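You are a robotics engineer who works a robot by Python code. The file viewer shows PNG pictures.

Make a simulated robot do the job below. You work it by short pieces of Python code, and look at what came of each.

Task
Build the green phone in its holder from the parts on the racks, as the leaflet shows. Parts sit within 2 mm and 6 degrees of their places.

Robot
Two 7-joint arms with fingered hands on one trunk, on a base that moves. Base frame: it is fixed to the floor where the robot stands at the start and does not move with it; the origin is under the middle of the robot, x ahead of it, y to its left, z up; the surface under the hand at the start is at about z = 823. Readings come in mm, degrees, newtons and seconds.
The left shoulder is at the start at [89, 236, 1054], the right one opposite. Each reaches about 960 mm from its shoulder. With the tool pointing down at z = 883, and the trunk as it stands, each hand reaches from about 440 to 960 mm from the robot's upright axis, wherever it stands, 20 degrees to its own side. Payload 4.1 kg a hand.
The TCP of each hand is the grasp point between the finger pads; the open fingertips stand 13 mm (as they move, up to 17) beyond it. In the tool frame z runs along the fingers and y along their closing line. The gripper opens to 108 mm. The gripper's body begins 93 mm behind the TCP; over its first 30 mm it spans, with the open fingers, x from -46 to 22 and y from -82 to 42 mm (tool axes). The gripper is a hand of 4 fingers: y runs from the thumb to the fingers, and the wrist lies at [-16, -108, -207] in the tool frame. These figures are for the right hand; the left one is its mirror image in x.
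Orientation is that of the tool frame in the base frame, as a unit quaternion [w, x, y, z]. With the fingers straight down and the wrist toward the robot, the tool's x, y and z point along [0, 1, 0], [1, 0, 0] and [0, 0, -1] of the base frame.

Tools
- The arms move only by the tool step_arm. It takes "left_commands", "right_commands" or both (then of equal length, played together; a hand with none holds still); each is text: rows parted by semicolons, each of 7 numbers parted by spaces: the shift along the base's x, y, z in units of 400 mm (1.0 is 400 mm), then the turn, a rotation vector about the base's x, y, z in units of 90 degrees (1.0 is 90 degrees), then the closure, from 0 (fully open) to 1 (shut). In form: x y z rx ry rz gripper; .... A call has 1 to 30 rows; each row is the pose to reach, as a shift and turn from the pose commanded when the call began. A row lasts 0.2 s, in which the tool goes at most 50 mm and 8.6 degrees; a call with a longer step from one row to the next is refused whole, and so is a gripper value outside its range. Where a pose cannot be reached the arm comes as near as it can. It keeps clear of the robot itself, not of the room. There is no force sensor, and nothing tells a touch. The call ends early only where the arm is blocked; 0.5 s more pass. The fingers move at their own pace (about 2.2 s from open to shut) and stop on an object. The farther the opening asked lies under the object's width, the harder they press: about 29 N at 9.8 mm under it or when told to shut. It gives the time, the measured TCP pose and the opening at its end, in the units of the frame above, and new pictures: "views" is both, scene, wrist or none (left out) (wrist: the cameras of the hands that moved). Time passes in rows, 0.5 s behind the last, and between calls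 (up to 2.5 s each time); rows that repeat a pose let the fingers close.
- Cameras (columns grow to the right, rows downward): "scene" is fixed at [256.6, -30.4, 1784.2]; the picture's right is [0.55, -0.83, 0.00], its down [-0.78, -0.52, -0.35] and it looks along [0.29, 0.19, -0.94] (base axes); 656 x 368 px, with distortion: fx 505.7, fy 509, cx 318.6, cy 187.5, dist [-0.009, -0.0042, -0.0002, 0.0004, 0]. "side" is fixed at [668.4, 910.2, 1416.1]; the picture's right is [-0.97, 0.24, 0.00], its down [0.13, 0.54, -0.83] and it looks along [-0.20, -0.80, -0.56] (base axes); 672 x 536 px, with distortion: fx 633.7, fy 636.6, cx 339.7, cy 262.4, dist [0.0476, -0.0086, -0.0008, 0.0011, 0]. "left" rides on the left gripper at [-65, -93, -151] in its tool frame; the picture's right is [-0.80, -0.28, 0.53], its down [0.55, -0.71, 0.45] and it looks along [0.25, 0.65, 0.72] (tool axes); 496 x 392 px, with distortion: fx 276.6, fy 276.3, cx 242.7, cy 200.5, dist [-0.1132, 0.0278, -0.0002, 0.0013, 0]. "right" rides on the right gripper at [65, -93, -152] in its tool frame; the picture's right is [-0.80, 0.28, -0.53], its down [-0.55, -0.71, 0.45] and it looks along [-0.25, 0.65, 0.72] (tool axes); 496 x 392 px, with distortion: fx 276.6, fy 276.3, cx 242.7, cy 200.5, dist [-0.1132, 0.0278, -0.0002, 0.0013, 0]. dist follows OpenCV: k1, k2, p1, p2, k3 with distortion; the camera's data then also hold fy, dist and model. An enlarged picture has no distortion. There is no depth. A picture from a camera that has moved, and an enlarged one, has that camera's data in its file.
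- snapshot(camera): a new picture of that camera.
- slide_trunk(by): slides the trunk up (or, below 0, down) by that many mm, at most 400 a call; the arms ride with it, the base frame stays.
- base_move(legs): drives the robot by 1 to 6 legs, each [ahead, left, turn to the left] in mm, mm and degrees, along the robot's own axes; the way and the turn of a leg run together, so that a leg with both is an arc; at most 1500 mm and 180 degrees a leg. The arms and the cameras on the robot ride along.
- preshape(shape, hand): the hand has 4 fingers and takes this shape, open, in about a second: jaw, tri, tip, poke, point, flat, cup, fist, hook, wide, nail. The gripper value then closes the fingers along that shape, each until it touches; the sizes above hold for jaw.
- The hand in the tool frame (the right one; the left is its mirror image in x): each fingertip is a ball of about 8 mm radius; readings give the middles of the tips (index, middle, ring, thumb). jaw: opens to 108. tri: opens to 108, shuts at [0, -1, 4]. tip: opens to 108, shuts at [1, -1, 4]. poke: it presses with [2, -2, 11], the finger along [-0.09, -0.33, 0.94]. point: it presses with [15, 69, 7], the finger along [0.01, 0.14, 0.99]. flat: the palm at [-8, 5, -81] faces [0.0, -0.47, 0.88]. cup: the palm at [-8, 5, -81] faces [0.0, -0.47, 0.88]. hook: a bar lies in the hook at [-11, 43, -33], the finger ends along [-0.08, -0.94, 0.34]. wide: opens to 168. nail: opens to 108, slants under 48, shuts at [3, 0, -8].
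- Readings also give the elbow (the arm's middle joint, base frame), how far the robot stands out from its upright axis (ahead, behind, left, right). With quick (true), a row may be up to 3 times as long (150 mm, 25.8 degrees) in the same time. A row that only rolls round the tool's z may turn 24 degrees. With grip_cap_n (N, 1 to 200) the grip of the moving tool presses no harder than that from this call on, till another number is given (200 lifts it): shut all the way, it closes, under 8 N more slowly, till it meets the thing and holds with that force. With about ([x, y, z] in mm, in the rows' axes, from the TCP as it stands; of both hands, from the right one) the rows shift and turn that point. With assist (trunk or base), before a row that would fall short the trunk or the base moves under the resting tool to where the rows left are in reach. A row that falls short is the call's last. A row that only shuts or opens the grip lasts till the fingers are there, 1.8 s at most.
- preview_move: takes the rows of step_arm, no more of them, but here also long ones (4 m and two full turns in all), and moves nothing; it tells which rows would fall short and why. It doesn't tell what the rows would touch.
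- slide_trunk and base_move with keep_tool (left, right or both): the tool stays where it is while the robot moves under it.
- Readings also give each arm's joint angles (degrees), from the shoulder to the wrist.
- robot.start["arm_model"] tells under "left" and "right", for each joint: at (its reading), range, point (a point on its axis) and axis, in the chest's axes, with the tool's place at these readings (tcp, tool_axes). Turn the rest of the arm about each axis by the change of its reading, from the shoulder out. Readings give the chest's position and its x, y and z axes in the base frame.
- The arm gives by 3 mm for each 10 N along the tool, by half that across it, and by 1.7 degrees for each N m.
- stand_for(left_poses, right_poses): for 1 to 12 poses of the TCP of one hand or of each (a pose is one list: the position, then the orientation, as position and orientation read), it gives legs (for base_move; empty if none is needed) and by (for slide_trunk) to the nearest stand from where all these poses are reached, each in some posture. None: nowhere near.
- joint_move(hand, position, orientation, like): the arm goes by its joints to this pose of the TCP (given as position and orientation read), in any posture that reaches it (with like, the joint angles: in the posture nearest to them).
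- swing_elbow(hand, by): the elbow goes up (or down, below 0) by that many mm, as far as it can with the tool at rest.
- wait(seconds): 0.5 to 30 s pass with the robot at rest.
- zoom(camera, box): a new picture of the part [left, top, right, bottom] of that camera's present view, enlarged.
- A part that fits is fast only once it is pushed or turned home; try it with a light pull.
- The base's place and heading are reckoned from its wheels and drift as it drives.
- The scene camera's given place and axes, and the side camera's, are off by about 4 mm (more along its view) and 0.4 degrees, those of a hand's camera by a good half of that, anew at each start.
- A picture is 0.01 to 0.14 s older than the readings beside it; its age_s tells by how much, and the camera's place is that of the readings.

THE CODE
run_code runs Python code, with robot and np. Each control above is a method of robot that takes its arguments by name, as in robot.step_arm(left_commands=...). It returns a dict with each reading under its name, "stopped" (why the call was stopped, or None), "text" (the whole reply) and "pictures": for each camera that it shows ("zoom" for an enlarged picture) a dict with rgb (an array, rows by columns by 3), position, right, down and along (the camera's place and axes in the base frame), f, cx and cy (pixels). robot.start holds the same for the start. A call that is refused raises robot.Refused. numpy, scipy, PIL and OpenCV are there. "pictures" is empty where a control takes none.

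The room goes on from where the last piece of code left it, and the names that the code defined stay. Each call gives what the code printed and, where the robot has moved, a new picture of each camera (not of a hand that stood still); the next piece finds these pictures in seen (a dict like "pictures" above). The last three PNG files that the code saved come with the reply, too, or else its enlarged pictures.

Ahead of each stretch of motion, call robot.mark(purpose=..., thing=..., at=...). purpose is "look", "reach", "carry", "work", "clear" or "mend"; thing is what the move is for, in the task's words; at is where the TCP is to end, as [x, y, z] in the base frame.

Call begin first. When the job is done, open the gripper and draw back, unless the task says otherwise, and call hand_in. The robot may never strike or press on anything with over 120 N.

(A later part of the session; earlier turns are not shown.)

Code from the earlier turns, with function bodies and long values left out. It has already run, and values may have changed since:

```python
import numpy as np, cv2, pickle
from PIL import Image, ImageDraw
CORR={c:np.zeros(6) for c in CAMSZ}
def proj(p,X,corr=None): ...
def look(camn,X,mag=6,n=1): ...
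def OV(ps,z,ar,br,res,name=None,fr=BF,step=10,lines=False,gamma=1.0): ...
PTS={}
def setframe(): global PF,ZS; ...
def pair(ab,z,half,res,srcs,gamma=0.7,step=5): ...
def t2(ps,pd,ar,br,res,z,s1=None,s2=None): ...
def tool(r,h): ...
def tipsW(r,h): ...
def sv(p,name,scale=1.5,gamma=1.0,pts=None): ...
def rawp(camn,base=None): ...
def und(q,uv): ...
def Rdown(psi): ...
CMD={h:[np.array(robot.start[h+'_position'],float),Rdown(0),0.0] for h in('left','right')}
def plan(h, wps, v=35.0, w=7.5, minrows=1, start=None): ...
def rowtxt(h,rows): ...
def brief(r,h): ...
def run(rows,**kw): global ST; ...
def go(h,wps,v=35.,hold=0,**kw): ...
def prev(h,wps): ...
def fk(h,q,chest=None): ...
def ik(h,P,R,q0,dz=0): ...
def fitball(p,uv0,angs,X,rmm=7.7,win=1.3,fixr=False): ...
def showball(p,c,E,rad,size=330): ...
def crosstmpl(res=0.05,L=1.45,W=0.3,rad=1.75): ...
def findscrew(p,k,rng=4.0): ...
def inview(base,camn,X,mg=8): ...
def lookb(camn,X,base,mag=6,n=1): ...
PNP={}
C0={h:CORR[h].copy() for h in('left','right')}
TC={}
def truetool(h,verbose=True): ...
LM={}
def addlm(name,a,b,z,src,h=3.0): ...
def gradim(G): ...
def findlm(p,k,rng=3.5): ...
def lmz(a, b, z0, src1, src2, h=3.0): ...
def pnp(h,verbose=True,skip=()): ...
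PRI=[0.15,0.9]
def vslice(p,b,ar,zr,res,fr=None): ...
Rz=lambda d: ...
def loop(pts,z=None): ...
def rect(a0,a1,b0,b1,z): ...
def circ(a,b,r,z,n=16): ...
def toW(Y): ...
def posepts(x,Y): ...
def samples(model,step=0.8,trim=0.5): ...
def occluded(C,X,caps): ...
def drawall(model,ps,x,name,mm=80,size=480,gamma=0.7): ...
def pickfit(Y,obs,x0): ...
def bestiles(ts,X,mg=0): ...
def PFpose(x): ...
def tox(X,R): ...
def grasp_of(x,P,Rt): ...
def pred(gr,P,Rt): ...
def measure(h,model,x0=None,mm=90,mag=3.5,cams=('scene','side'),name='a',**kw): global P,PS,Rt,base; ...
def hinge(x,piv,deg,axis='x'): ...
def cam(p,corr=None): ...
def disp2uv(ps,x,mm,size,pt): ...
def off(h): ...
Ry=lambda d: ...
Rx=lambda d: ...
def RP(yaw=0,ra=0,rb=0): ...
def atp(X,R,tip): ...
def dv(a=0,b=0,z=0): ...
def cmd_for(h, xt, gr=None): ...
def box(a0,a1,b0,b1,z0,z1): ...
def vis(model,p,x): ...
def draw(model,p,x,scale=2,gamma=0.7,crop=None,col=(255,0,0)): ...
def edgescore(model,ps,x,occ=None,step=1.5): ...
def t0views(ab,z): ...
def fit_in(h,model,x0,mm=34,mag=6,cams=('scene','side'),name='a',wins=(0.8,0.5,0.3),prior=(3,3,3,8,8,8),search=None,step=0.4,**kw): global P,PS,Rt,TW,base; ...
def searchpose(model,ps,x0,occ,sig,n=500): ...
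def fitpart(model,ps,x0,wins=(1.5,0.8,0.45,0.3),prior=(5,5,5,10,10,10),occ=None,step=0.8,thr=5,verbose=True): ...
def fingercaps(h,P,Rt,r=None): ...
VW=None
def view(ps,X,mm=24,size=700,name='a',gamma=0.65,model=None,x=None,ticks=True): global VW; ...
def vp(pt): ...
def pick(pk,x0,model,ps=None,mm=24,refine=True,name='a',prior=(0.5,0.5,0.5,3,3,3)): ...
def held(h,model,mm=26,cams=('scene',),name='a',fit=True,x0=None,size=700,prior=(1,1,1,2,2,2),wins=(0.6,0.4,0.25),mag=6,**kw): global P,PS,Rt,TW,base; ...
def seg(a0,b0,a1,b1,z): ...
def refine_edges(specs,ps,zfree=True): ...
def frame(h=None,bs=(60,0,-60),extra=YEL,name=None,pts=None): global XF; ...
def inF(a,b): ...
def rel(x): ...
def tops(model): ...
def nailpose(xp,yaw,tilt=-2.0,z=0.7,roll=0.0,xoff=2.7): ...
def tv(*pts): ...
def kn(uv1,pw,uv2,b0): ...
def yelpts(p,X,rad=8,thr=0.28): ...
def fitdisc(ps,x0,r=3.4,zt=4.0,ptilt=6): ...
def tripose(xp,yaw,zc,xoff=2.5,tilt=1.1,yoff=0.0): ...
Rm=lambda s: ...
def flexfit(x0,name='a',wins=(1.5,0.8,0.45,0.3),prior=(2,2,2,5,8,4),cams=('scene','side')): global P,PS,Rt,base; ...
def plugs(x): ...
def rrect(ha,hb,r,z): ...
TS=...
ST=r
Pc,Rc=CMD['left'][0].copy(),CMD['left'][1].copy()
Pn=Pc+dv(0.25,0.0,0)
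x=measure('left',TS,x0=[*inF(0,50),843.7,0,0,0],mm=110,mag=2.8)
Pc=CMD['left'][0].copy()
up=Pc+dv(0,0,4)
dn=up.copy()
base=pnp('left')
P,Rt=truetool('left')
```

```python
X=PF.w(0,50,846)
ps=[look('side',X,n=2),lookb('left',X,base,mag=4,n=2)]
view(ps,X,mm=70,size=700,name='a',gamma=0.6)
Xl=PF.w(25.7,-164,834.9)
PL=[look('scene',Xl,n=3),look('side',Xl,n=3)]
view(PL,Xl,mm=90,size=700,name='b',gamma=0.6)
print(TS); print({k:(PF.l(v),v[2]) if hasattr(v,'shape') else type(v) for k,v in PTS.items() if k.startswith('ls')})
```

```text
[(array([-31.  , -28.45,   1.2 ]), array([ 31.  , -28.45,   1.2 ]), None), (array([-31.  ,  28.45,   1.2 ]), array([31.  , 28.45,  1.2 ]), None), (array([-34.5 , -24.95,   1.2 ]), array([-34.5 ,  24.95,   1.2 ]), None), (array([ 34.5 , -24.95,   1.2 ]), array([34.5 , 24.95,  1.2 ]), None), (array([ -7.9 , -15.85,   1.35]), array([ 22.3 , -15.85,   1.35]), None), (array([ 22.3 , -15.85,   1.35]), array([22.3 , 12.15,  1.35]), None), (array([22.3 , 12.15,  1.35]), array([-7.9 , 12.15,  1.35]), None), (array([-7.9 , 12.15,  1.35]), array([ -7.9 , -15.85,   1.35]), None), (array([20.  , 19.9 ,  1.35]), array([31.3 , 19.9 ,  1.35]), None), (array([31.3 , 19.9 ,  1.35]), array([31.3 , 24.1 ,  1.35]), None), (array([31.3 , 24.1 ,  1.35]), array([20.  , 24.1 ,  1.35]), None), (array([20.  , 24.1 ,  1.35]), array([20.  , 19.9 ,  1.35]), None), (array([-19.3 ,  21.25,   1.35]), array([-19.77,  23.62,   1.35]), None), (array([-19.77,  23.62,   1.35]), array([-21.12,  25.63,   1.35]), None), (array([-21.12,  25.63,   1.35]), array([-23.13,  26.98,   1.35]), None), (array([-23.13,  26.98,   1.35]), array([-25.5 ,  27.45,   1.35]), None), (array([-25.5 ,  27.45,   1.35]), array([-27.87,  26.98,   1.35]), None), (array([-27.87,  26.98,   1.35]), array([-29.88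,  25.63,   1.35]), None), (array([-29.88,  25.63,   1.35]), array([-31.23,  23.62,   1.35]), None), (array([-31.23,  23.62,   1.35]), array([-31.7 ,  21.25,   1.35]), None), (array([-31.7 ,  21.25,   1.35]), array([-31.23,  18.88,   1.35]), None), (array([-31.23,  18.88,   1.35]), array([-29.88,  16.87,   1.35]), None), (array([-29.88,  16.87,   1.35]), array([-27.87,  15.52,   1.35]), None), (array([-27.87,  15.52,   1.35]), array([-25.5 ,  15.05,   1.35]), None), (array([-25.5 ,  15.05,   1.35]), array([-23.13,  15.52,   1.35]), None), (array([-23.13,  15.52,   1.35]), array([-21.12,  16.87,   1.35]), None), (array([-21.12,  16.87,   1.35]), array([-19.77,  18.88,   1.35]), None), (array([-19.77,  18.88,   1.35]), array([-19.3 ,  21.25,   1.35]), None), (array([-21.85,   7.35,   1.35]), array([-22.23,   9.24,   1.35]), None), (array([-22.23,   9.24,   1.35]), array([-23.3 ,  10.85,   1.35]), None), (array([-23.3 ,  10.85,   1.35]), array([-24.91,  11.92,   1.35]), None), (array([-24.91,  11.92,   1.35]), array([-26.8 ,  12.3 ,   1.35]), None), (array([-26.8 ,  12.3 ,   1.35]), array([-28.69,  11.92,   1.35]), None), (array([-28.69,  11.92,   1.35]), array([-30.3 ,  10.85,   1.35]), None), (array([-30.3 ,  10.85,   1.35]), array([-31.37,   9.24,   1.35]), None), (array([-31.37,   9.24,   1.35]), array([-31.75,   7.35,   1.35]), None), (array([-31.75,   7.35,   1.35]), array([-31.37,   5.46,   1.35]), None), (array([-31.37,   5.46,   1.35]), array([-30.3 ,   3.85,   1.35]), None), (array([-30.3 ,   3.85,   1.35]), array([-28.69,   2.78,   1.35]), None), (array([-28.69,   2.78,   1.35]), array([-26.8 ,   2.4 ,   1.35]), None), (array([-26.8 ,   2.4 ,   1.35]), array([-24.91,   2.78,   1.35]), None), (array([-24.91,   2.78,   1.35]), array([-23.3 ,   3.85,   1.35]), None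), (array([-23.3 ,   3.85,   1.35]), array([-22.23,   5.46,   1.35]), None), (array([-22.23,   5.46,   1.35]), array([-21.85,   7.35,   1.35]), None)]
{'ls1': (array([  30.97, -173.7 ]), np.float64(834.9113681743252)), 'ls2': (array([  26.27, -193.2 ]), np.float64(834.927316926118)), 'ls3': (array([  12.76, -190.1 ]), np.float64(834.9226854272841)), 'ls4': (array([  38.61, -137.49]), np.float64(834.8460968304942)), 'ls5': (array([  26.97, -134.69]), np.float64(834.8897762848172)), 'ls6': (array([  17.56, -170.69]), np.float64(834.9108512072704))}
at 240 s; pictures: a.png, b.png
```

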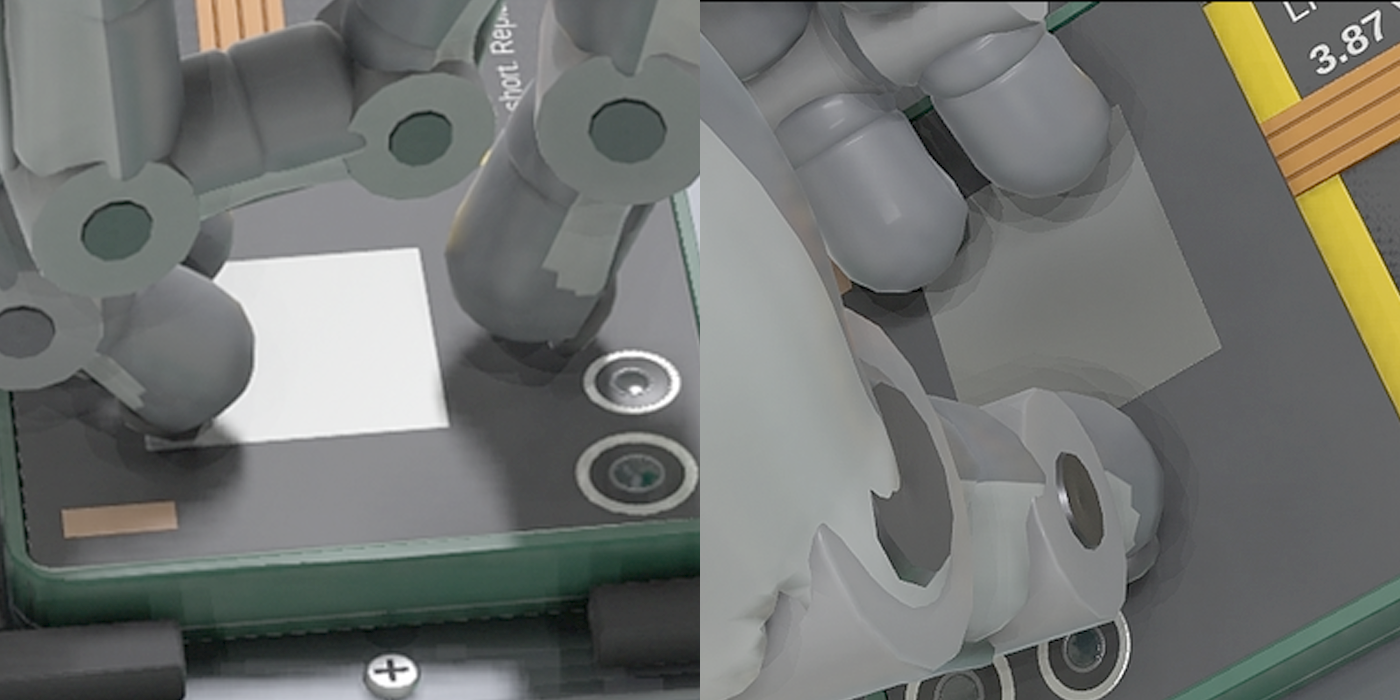

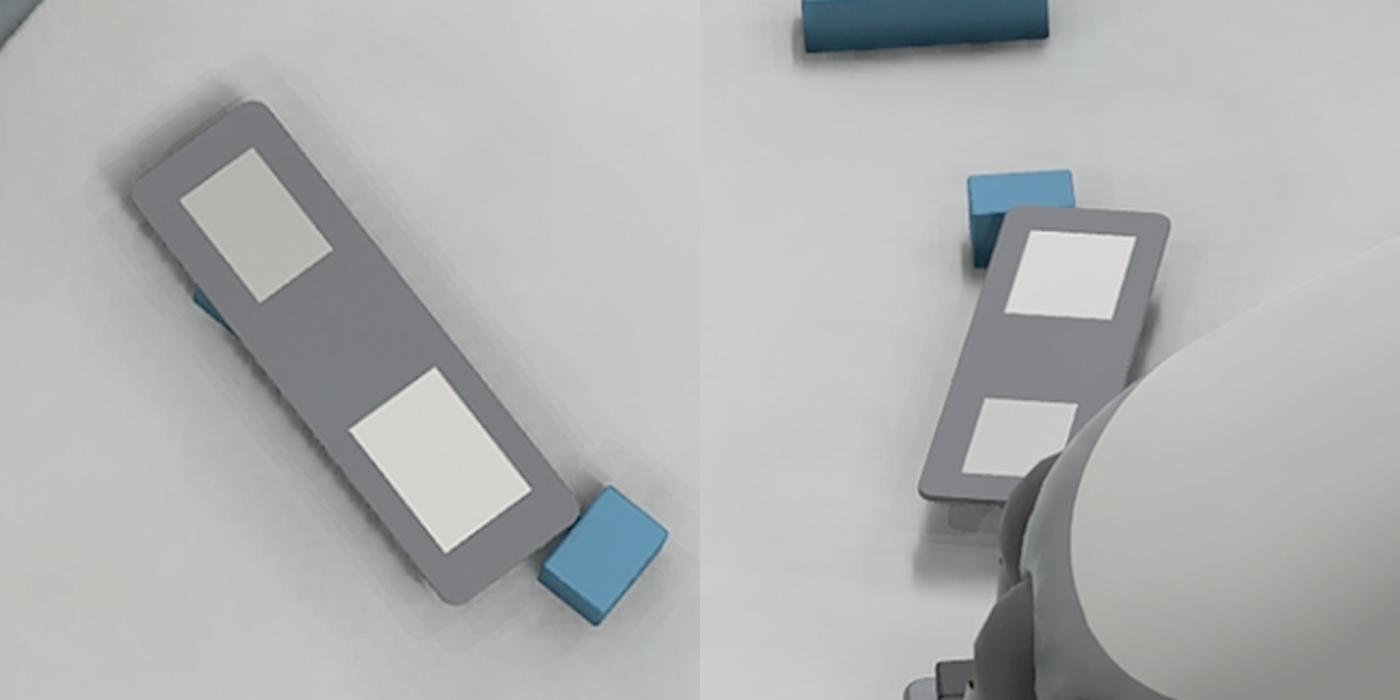

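```python
# landmarks in the part's own axes
c0=np.array([25.7,-164.]); 
pts={k:PF.l(v) for k,v in PTS.items() if k.startswith('ls')}
u=(pts['ls2']-pts['ls1']+pts['ls3']-pts['ls6']); v=pts['ls3']+pts['ls2']+pts['ls1']+pts['ls6']
v=v/4-(pts['ls4']+pts['ls5'])/2
print(np.degrees(np.arctan2(u[1],u[0])),np.degrees(np.arctan2(v[1],v[0])))
yaw=np.degrees(np.arctan2(v[1],v[0]))
for k,p in pts.items(): print(k,(Rz(-yaw)@np.r_[p-c0,0])[:2])
im=OV(PL[:1],834.9,(-5,65),(-220,-120),0.1,name='a',fr=PF,step=5,gamma=0.7)
print(ST['left_joint angles'])
```

```text
-103.70721719677844 -103.37826235522223
ls1 [8.21 7.37]
ls2 [28.27  7.31]
ls3 [28.38 -6.55]
ls4 [-28.78   6.43]
ls5 [-28.81  -5.55]
ls6 [ 8.4  -6.37]
[82.9, 73.2, -126.4, 133.1, 6.0, -50.4, 114.0]
at 240 s; pictures: a.png
```

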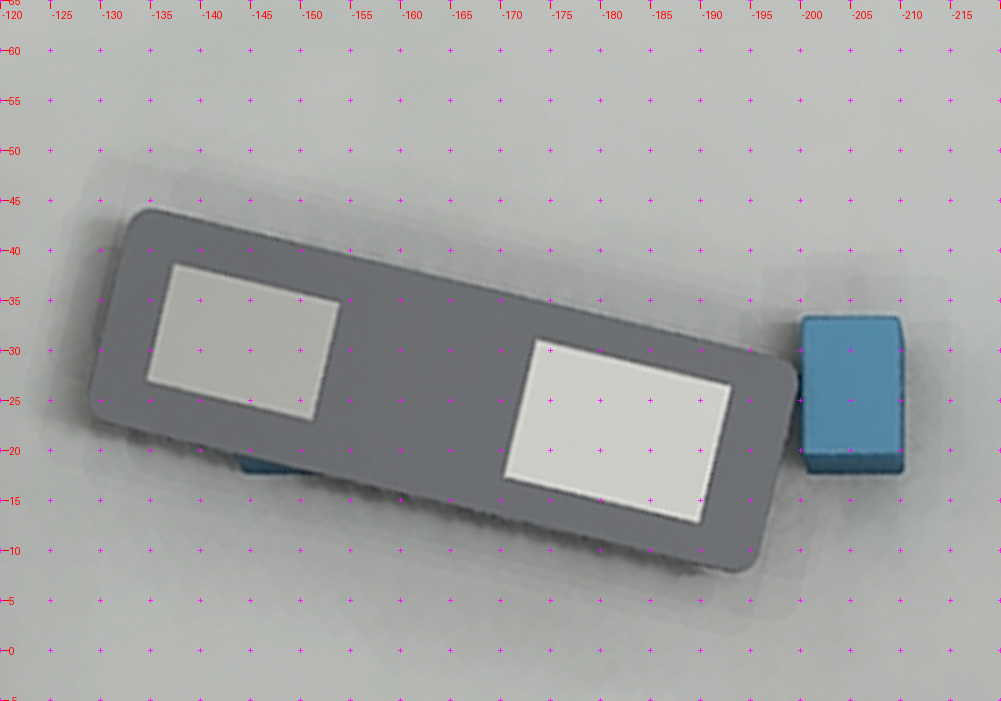

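```python
def mkLS(q):
    ha,hb,a0,a1,w1,c0,c1,w2,o1,o2=q
    return rrect(ha,hb,3.2,1.2)+rect(a0,a1,o1-w1,o1+w1,1.35)+rect(c0,c1,o2-w2,o2+w2,1.35)
q=[34.5,11.0,8.3,28.3,6.9,-28.8,-12,6.0,0,0]
xl=np.array([26.1,-164.1,833.55,0,0,-103.5])
print('outline'); xo=fitpart(rrect(34.5,11,3.2,1.2),PL[:1],xl,prior=(5,5,0.01,0.01,0.01,5))
# single edges, in the part's axes
def edgeoff(A,B,ps,x,z):
    m=[(np.array([*A,z],float),np.array([*B,z],float),None)]
    y=fitpart(m,ps,x,wins=(1.0,0.5,0.3),prior=(3,3,1e-3,1e-3,1e-3,1e-3),verbose=False)
    return (Rz(-x[5])@np.r_[y[:2]-x[:2],0])[:2]
for nm,A,B,z in[('+a',(34.5,-7),(34.5,7),1.2),('-a',(-34.5,-7),(-34.5,7),1.2),('+b',(-30,11),(30,11),1.2),('-b',(-30,-11),(30,-11),1.2),
  ('w0',(8.3,-6),(8.3,6),1.35),('w1',(28.3,-6),(28.3,6),1.35),('w+',(9,6.9),(27,6.9),1.35),('w-',(9,-6.9),(27,-6.9),1.35),
  ('g0',(-28.8,-5),(-28.8,5),1.35),('g1',(-12,-5),(-12,5),1.35),('g+',(-28,6),(-13,6),1.35),('g-',(-28,-6),(-13,-6),1.35)]:
    print(nm,edgeoff(A,B,PL[:1],xo,z),edgeoff(A,B,PL[1:],xo,z))
Pc=CMD['left'][0]
Pp,Rp=tripose(xo,-13.5,0.4,2.2,-1.0,0.5)
Pq,Rq=tripose([0,-67.7,853],90,0.4,2.2,-1.0,0.5)
prev('left',[(Pc+dv(0,0,30),None,0.5),(Pp+dv(0,0,40),Rp,0.5),(Pp,Rp,0.5),(Pp+dv(0,0,40),Rp,0.5),(Pq+dv(0,0,25),Rq,0.5),(Pq,Rq,0.5)])
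```

```text
outline
pose [  26.09 -164.35  833.55   -0.     -0.   -103.4 ] n [189] inl 0.95
+a [-0.07  0.  ] [-0.14  0.  ]
-a [0.13 0.  ] [-0.03  0.  ]
+b [ 0.   -0.03] [ 0.   -0.05]
-b [0.   0.05] [ 0.   -0.18]
w0 [-0.39  0.  ] [-0.43  0.  ]
w1 [-0.42  0.  ] [-0.34  0.  ]
w+ [0.   0.03] [-0.    0.07]
w- [ 0.   -0.13] [ 0.   -0.15]
g0 [-0.32  0.  ] [-0.46  0.  ]
g1 [-0.12  0.  ] [-0.18  0.  ]
g+ [ 0.   -0.04] [ 0.   -0.03]
g- [ 0.   -0.02] [0.   0.01]
left hand would fall short: row 10, 11 (row 10: joint 6, 7 at its end (1 is at the shoulder); short by 16.0 mm and 17.0 degrees; another posture of the arm reaches the last pose; with assist the robot looks for a place from which the rows are in reach)
left fingertips at the last pose, as now bent (base frame): [[515.0, 148.0, 854.0], [497.0, 150.0, 853.0], [476.0, 126.0, 918.0], [500.0, 113.0, 855.0]]
at 240 s; pictures: scene, side
```

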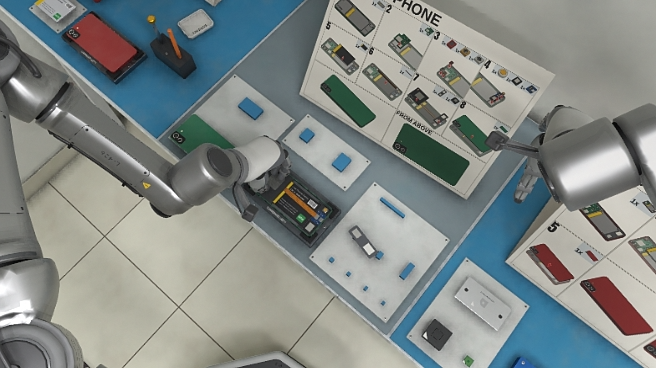

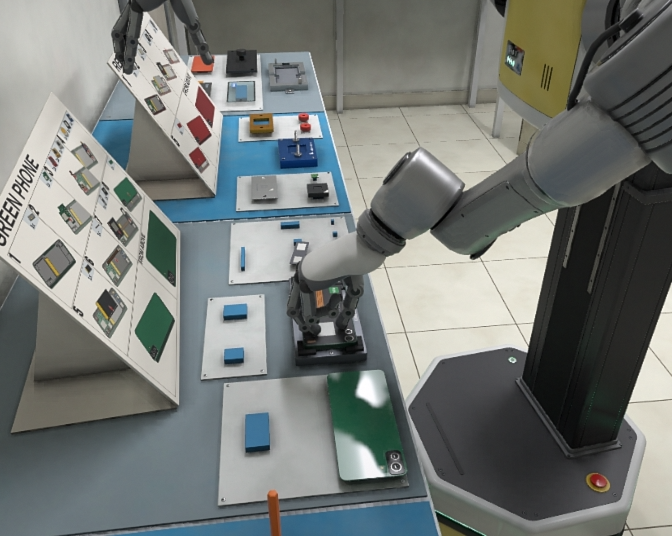

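```python
def zz(camn,box,n=3):
    ims=[robot.zoom(camera=camn,box=box)['pictures']['zoom'] for _ in range(n)]
    p=dict(ims[0]); p['rgb']=np.mean([i['rgb'].astype(float) for i in ims],0).astype(np.uint8); return p
z7=zz('scene',[385,78,475,128]); z8=zz('scene',[430,108,520,158])
Image.fromarray(np.vstack([cv2.resize(z['rgb'],None,fx=2,fy=2,interpolation=cv2.INTER_CUBIC) for z in(z7,z8)])).save('a.png')
s7=zz('side',[70,275,150,345]); s8=zz('side',[85,205,165,275])
Image.fromarray(np.hstack([s7['rgb'],s8['rgb']])).save('b.png')
print({k:(np.round(PF.l(v),1),round(float(v[2]),1)) for k,v in PTS.items()}); print(list(LM.keys()))
```

```text
{'H2': (array([ -0., -88.]), 837.4), 'S0': (array([136.9, 288.9]), 826.2), 'S00': (array([-57.1, 288.7]), 826.2), 'S1': (array([136.9, 120.9]), 826.2), 'S10': (array([ -58.9, -285.9]), 826.2), 'S2': (array([-57.1, 120.8]), 826.2), 'S3': (array([166.9,  99. ]), 826.2), 'S4': (array([92.9, 99. ]), 826.2), 'S5': (array([167. , -63.9]), 826.2), 'S6': (array([ 92.9, -63.9]), 826.2), 'S7': (array([ 136.9, -107.9]), 826.2), 'S8': (array([ 136.9, -285.8]), 826.2), 'S9': (array([ -59., -108.]), 826.2), 'tx1': (array([-43.4,  20.2]), 835.9), 'tx2': (array([-43.4,   0.1]), 836.0), 'tx3': (array([-43.4, -21.9]), 836.0), 'ls1': (array([  31. , -173.7]), 834.9), 'ls2': (array([  26.3, -193.2]), 834.9), 'ls3': (array([  12.8, -190.1]), 834.9), 'ls4': (array([  38.6, -137.5]), 834.8), 'ls5': (array([  27. , -134.7]), 834.9), 'ls6': (array([  17.6, -170.7]), 834.9), 'bc1': (array([-35.6, 276.3]), 835.1), 'H1': (array([ 0., 88.]), 837.4), 'po1': (array([ -36.3, -135.5]), 833.6), 'po2': (array([  53.9, -269.9]), 833.6), 'po3': (array([  53.9, -258. ]), 833.6), 'po4': (array([  33.9, -210.2]), 833.6), 'pc1': (array([ -64.6, -291.6]), 824.8), 'pc2': (array([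 -64.6, -102.3]), 824.8), 'po5': (array([ -36.3, -227.1]), 833.6), 'po6': (array([ -43.7, -227.1]), 833.6)}
['tx1', 'tx2', 'tx3', 'ls1', 'ls2', 'ls3', 'ls4', 'ls5', 'ls6', 'bc1', 'po1', 'po2', 'po3', 'po4', 'pc1', 'pc2', 'po5', 'po6']
at 240 s; pictures: a.png, b.png
```

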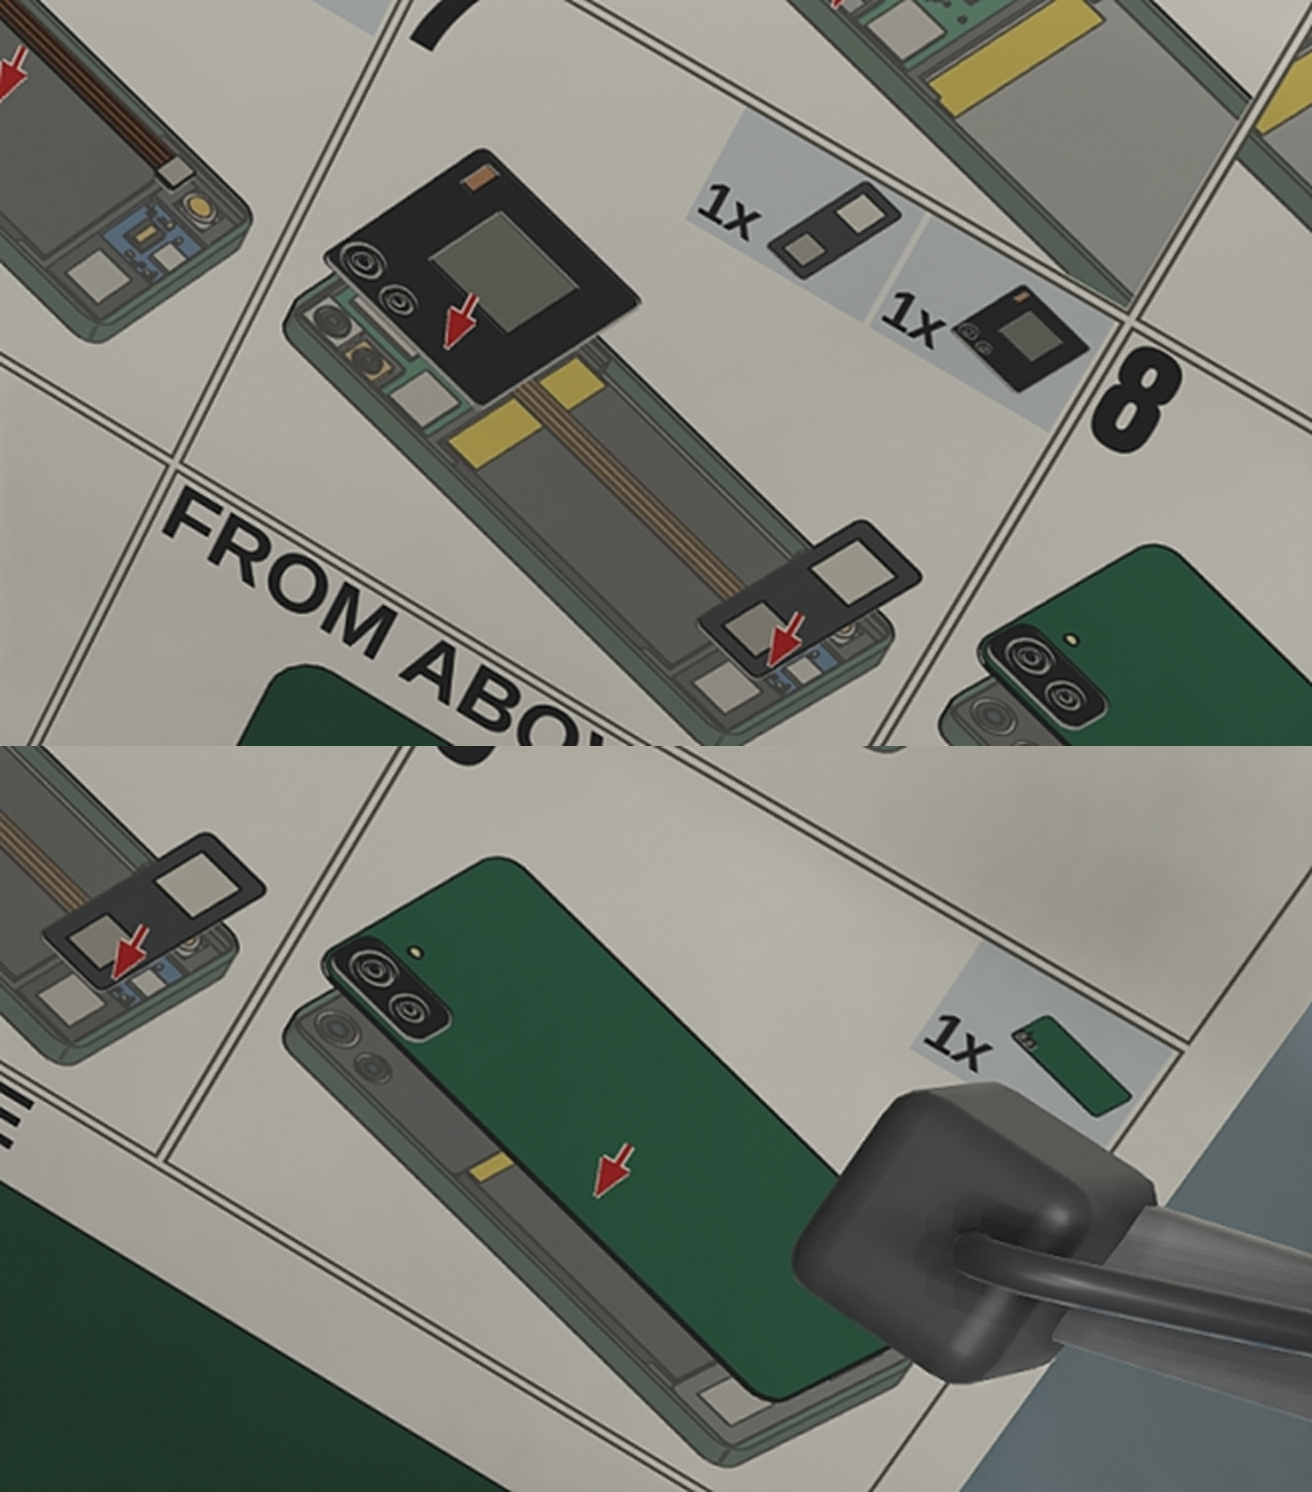

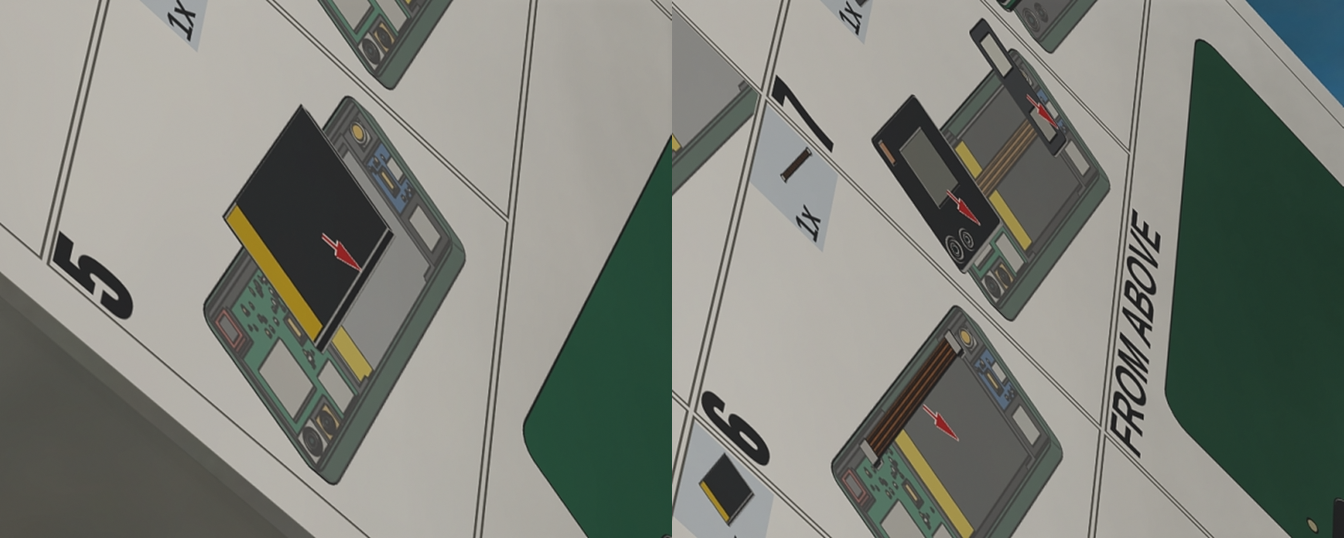

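```python
LS=rrect(34.45,10.97,3.2,1.2)+rect(7.9,27.9,-7.0,6.95,1.35)+rect(-29.15,-12.15,-6.0,5.97,1.35)
XL=fitpart(LS,PL,xo,prior=(5,5,0.3,0.5,0.5,5))
print(TC.keys(),C0, PRI, TC)
print(ST['left_fingertips'],ST['left_position'],ST['left_orientation'])
print(CMD['right'], ST['right_position'],ST['right_orientation'],ST['right_joint angles'])
def tripose2(xp,yaw,zc,tilt=-2.0,xoff=0.0,yoff=-1.0,zb=3.5):
    R=Rz(PF.ang+yaw)@Ry(tilt)@Rdown(0)
    return PF.w(xp[0],xp[1],xp[2]+zc)-R@np.array([xoff,yoff,zb]),R
Pp,Rp=tripose2(XL,XL[5]+90,1.1)
Pq,Rq=tripose2([0,-67.7,853.5],90,1.1)
prev('right',[(Pp+dv(-20,-30,110),Rp,0.5),(Pp+dv(0,0,40),Rp,0.5),(Pp,Rp,0.5),(Pp+dv(0,0,40),Rp,0.5),(Pq+dv(0,0,25),Rq,0.5),(Pq,Rq,0.5)])
```

```text
pose [  26.09 -164.34  833.52    0.13   -0.05 -103.43] n [332, 301] inl 0.96
dict_keys(['left']) {'left': array([ 0. ,  0. , -0. ,  1.1, -0.5, -0.1]), 'right': array([-0.  ,  0.  , -0.  , -0.11, -0.3 ,  0.32])} [0.15, 0.9] {'left': (array([ -65.3 ,  -91.76, -151.87]), array([[-0.8 , -0.28,  0.53],
       [ 0.55, -0.71,  0.45],
       [ 0.25,  0.65,  0.72]]))}
[[-8.7, 17.3, 4.2], [7.9, 16.8, 4.5], [26.7, -7.5, -59.9], [0.0, -19.4, 2.8]] [519.1, 248.0, 859.0] [0.006, 0.75, 0.662, -0.004]
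[array([ 684. , -131.2, 1112.4]), array([[-0.,  1.,  0.],
       [ 1.,  0.,  0.],
       [ 0.,  0., -1.]]), 0.0] [682.3, -131.6, 1112.7] [0.0, 0.707, 0.707, -0.001] [85.1, 54.5, -60.5, 92.8, -113.5, 81.6, -123.9]
every row is in reach
right fingertips at the last pose, as now bent (base frame): [[499.0, 195.0, 856.0], [518.0, 193.0, 856.0], [536.0, 191.0, 860.0], [499.0, 72.0, 854.0]]
at 240 s; pictures: scene, side
```

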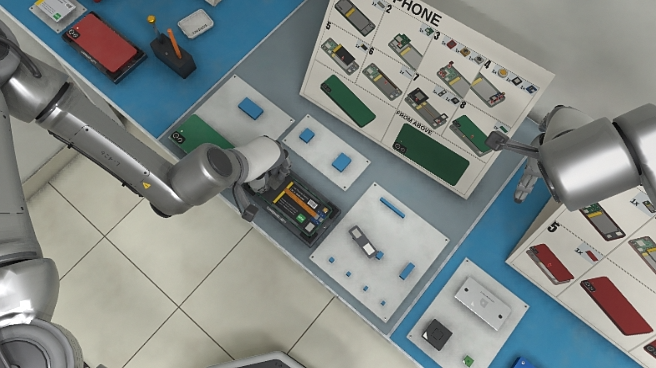

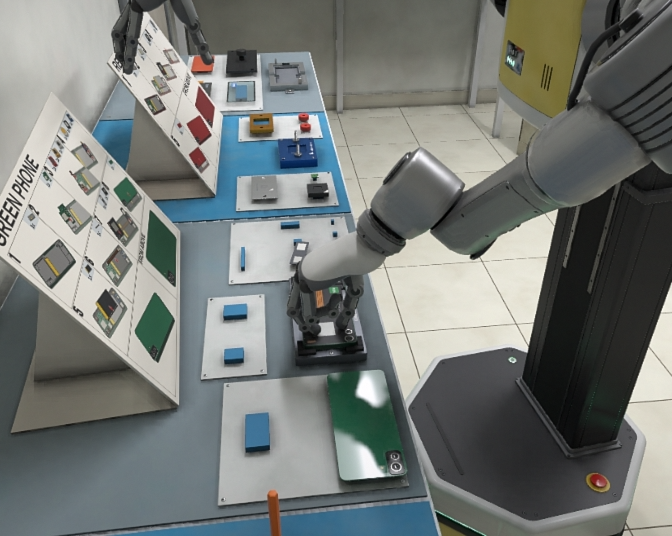

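```python
def balls(h,ps,P,Rt,X,mm=70,size=700,name='a',r=8.0,gamma=0.6,idx=(0,1,3)):
    view(ps,X,mm=mm,size=size,name=name,gamma=gamma)
    im=Image.open(name+'.png'); d=ImageDraw.Draw(im); t=np.array(ST[h+'_fingertips'])
    for j,(p,k,o,sz) in enumerate(VW):
        R,C=cam(p)
        for i in idx:
            c=P+Rt@t[i]; w=(c-C)/np.linalg.norm(c-C); u=np.cross(w,[0,0,1.]); u/=np.linalg.norm(u); v=np.cross(w,u)
            th=np.linspace(0,2*np.pi,49); Q=c+r*(np.outer(np.cos(th),u)+np.outer(np.sin(th),v))
            q=proj(p,Q)*k-o+[j*sz,0]
            for a in q: d.ellipse([a[0]-0.7,a[1]-0.7,a[0]+0.7,a[1]+0.7],fill=(255,0,0))
    im.save(name+'.png')
base=pnp('left');P,Rt=truetool('left')
X=P+Rt@np.array([0,0,4.])
REFL=dict(P=P.copy(),Rt=Rt.copy(),tips=np.array(ST['left_fingertips']),ps=[look('side',X,n=3),lookb('left',X,base,mag=4,n=3),look('scene',X,n=3)],base=base,corr=CORR['left'].copy())
balls('left',REFL['ps'][:2],P,Rt,X)
```

```text
pnp ['H2', 'S5', 'S6', 'S7', 'tx1', 'tx2', 'tx3', 'ls4', 'ls5'] res 0.11 corr [ 0.08  0.17 -0.04] [ 1.6  -0.79 -0.81]
true TCP PF [ 0.04 48.94] z 859.17 minus cmd (a,b,z) [-2.39  0.14] 0.97 dR [-0.08  0.09 -0.18]
at 240 s; pictures: a.png
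```

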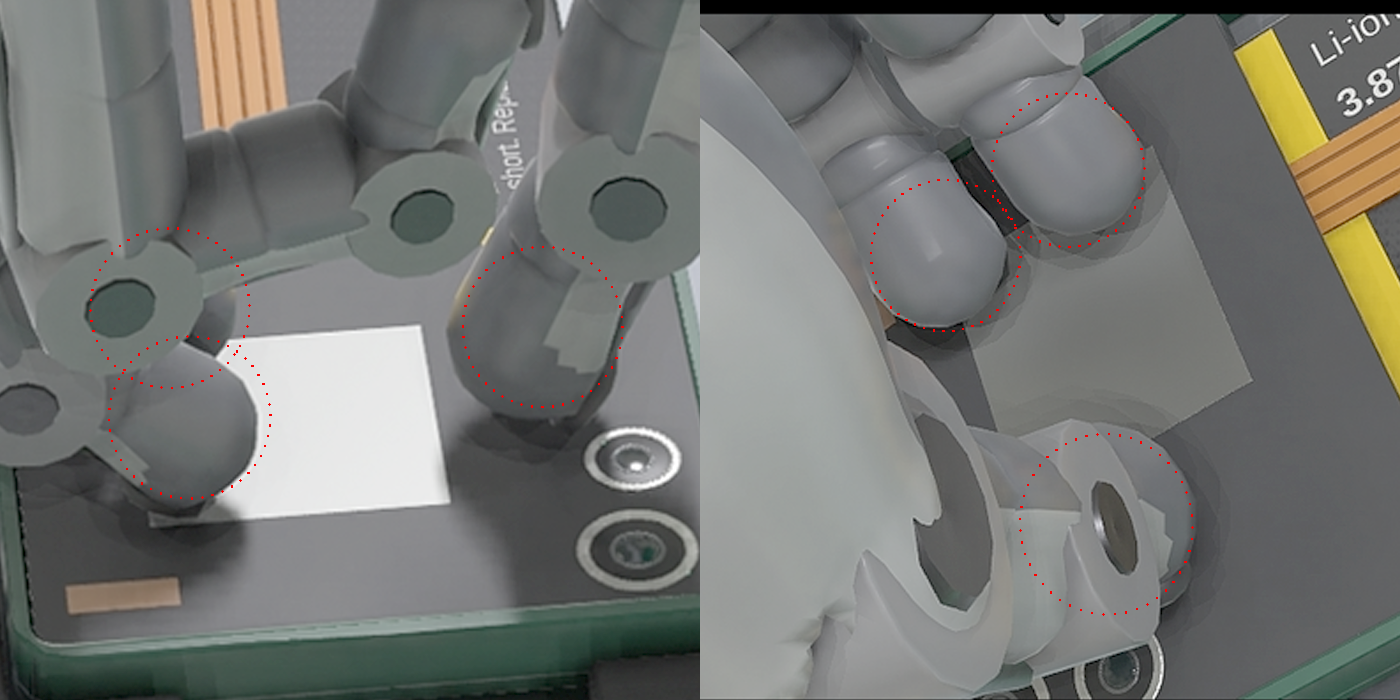

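```python
Pc=CMD['left'][0].copy()
go('left',[(Pc+dv(0,0,-1.5),None,None)],hold=1)
Ph,Rh=tripose2([-26,205,833.6+40],-0.7,0.8,tilt=-1.0,xoff=2.2,yoff=0.5)
robot.mark(purpose='clear',thing='top shield',at=[float(v) for v in Ph])
go('left',[(Pc+dv(0,0,14),None,0.82,10),(Pc+dv(-4,35,24),None,0.65),(Ph,Rh,0.2)])
Pp,Rp=tripose2(XL,XL[5]+90,1.1)
robot.mark(purpose='reach',thing='lower shield',at=[float(v) for v in Pp])
r=robot.preshape(shape='tri',hand='right'); ST=r; CMD['right'][2]=0.0
go('right',[(Pp+dv(15,-15,90),Rp,0.55,42),(Pp+dv(0,0,45),Rp,0.66,30),(Pp+dv(0,0,20),Rp,0.66,15)],hold=1)
print(ST['right_fingertips'],ST['right_joint angles'])
```

```text
left t 241.0 stop None P [519.3 247.8 858.9] PF [ 2.58 48.43] dP [ 0.11 -0.4   2.2 ] dR [-0.13  0.23 -0.19] open 19.0 g 0.820 tips [-8.7, 17.3, 4.2] [0.0, -19.4, 2.8]
left t 243.2 stop None P [508.3 402.5 879.7] PF [-27.91 200.49] dP [-1.61 -2.13  1.81] dR [-0.24  0.2   0.27] open 65.0 g 0.200 tips [-9.0, 41.5, 3.6] [4.2, -40.7, 2.8]
right t 248.0 stop None P [513.4  33.3 857.2] PF [  23.88 -165.09] dP [-3.1  -0.16 -0.95] dR [0.07 0.18 0.18] open 35.7 g 0.660 tips [8.9, 26.4, 3.5] [-1.3, -26.1, 2.6]
[[8.9, 26.4, 3.5], [-10.3, 26.0, 4.2], [-26.8, -7.8, -60.2], [-1.3, -26.1, 2.6]] [82.6, 22.0, -87.5, 104.7, -133.0, 97.3, -57.9]
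at 248 s; pictures: scene, right, left, side
```

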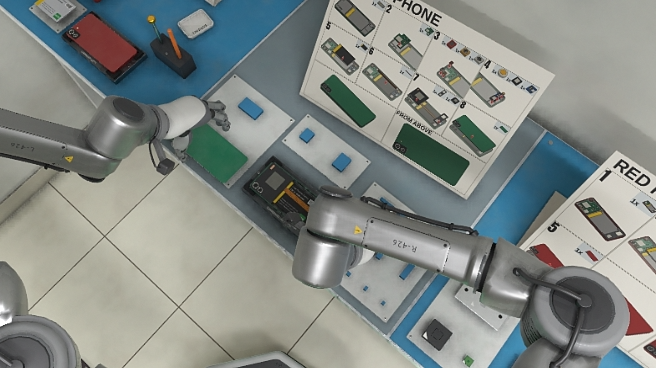

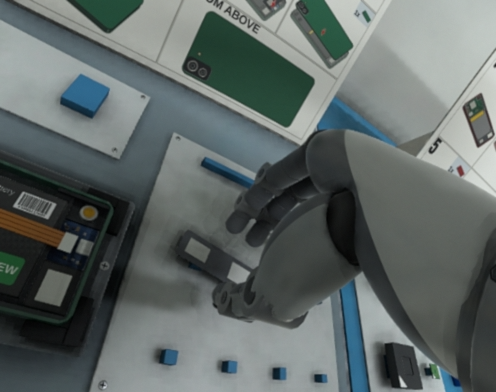

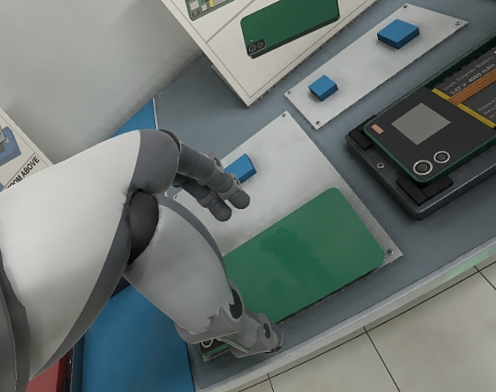

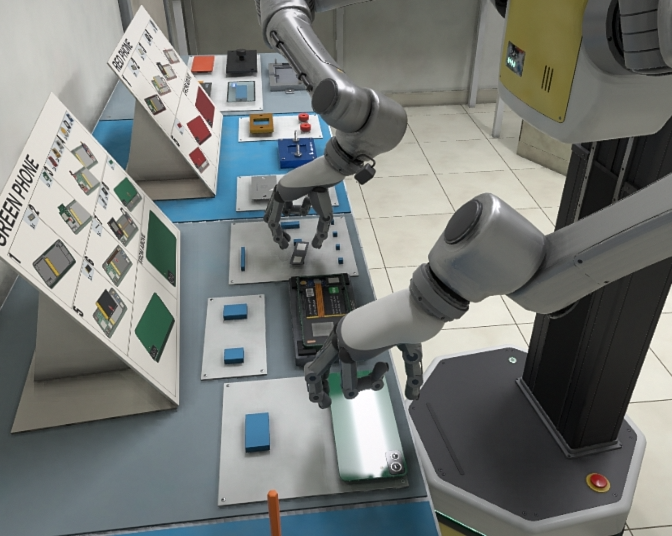

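```python
base=pnp('right')
Pr,Rr=tool(ST,'right')
R_,C_,_=PNP['right']
print('cam in tool by readings',Rr.T@(C_-Pr)); M=R_@Rr; print(M)
TC['right']=(np.array([65.,-93,-152]),M)
# rotation from readings, translation nominal
P,Rt=truetool('right')
X=P+Rt@np.array([0,0,4.])
PR=[look('side',X,n=3),lookb('right',X,base,mag=4,n=3)]
balls('right',PR,P,Rt,X,mm=85)
```

```text
pnp ['H2', 'S5', 'S6', 'S7', 'ls1', 'ls4', 'ls5', 'ls6', 'po5'] res 0.12 corr [-0.07 -0.1  -0.07] [ 0.14  0.46 -1.25]
cam in tool by readings [  64.59  -93.49 -152.26]
[[-0.8   0.28 -0.53]
 [-0.55 -0.7   0.45]
 [-0.25  0.65  0.72]]
true TCP PF [  23.3  -165.38] z 857.45 minus cmd (a,b,z) [-3.63 -0.84] -0.71 dR [0.07 0.18 0.18]
at 248 s; pictures: a.png
```

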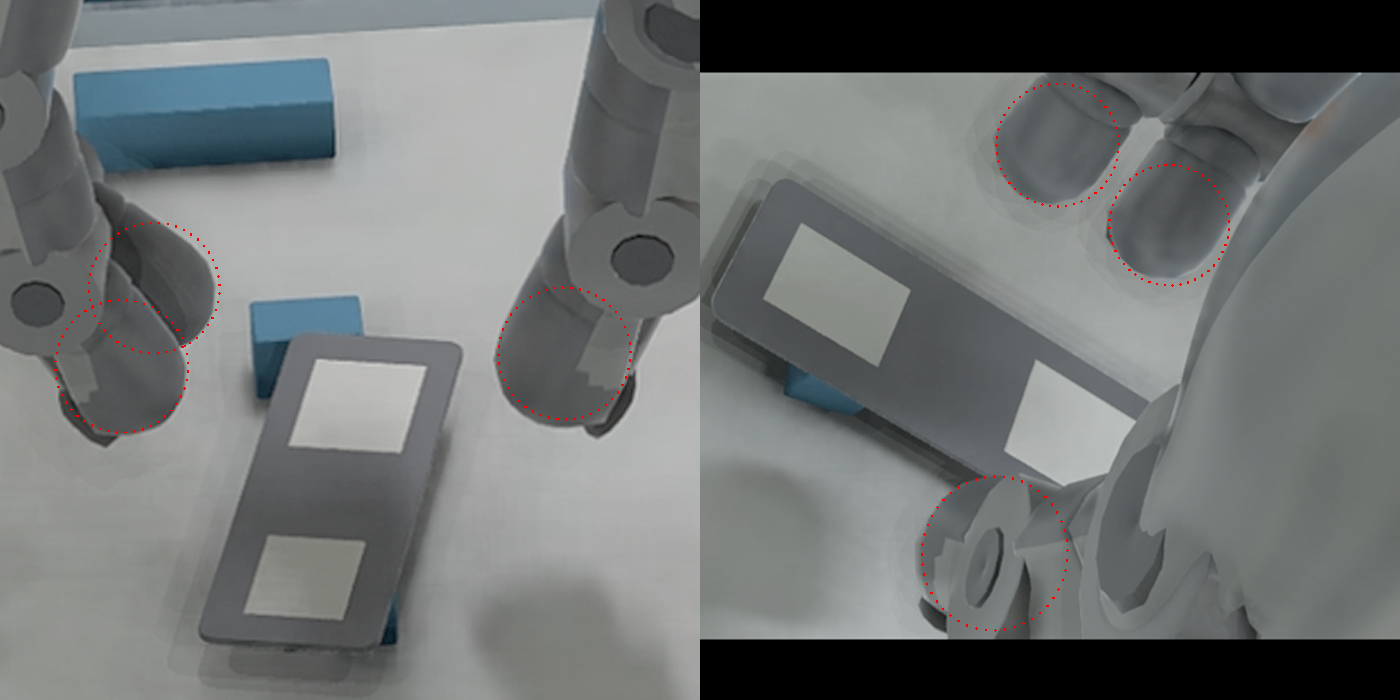

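```python
Tg,Rg=tripose2(XL,XL[5]+90,1.4,tilt=-2.0,xoff=-0.5,yoff=0.3)
off=P-CMD['right'][0]; Rn=Rg@Rt.T@CMD['right'][1]
Pn=Tg-off
print(PF.l(Tg),Tg[2])
go('right',[(Pn+dv(0,0,7),Rn,0.69,8),(Pn+dv(0,0,0.3),Rn,0.69,4)],hold=1)
base=pnp('right');P,Rt=truetool('right'); print('err',PF.l(P)-PF.l(Tg),P[2]-Tg[2])
X=P+Rt@np.array([0,0,4.])
PR=[look('side',X,n=3),lookb('right',X,base,mag=4,n=3)]
balls('right',PR,P,Rt,X,mm=75)
```

```text
[  25.79 -163.76] 838.4052471419525
right t 249.1 stop None P [517.9  34.  841.3] PF [  28.26 -163.83] dP [-1.27 -0.75  1.89] dR [ 0.04  0.29 -0.06] open 35.3 g 0.690 tips [8.8, 23.8, 4.2] [-2.1, -25.3, 2.7]
pnp ['H2', 'S5', 'S6', 'S7', 'ls1', 'ls4', 'ls5', 'ls6', 'po5'] res 0.12 corr [-0.14 -0.05 -0.03] [-0.15  1.63 -0.33]
true TCP PF [  26.37 -163.69] z 838.63 minus cmd (a,b,z) [-3.06 -0.77] -0.78 dR [ 0.04  0.46 -0.13]
err [0.58 0.07] 0.22921417286215728
at 249 s; pictures: scene, right, side, a.png
```

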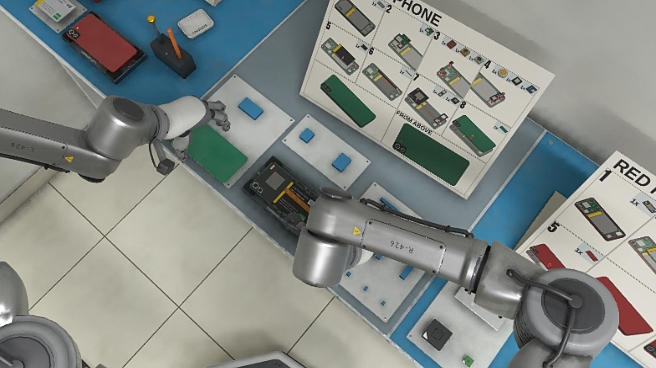

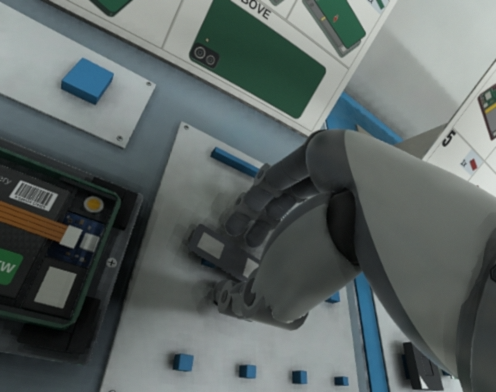

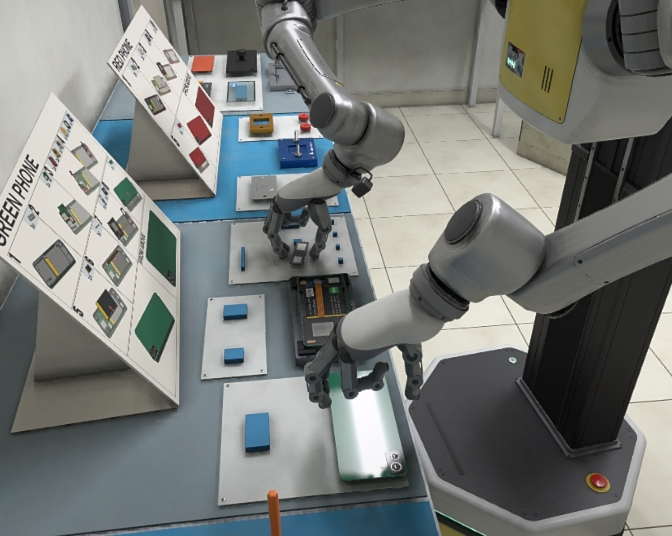

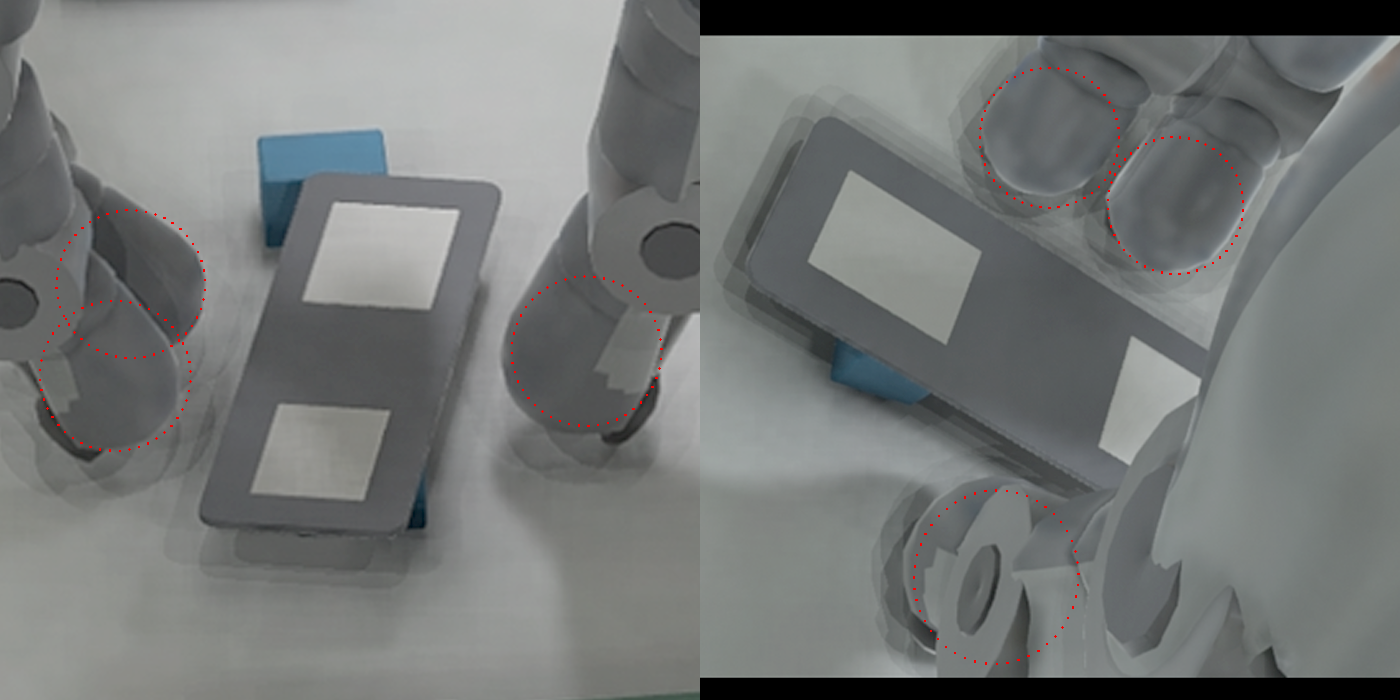

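```python
for k in [k for k in list(PTS) if k.startswith('ls')]:
    PTS.pop(k); LM.pop(k,None)
Pc=CMD['right'][0]+Rz(PF.ang-13.4)@np.array([-0.8,0,-0.3])
go('right',[(Pc,None,0.74),(None,None,0.79),(None,None,0.84),(None,None,1.0),(None,None,1.0)],grip_cap_n=5)
x=measure('right',LS,x0=XL,mm=90,mag=3.5,cams=('side',))
print(ST['right_fingertips'])
```

```text
right t 251.2 stop None P [517.5  34.6 839.5] PF [  27.79 -163.28] dP [-0.92 -0.43  0.39] dR [ 0.04  0.29 -0.06] open 21.8 g 1.000 tips [9.7, 17.2, 3.5] [-0.1, -16.6, 3.6]
pnp ['H2', 'S5', 'S6', 'S7', 'po5'] res 0.07 corr [-0.11  0.   -0.03] [ 0.24  0.97 -1.32]
true TCP PF [  25.81 -163.53] z 838.70 minus cmd (a,b,z) [-2.84 -0.8 ] -0.41 dR [ 0.08  0.44 -0.13]
pred [  26.09 -164.34  833.52    0.13   -0.05 -103.43]
pose [  26.84 -164.23  833.73    1.45    0.55 -104.58] n [128, 253] inl 0.90
[[9.7, 17.2, 3.5], [-9.3, 17.2, 3.5], [-28.9, -5.0, -69.0], [-0.1, -16.6, 3.6]]
at 251 s; pictures: scene, right, side, a.png
```

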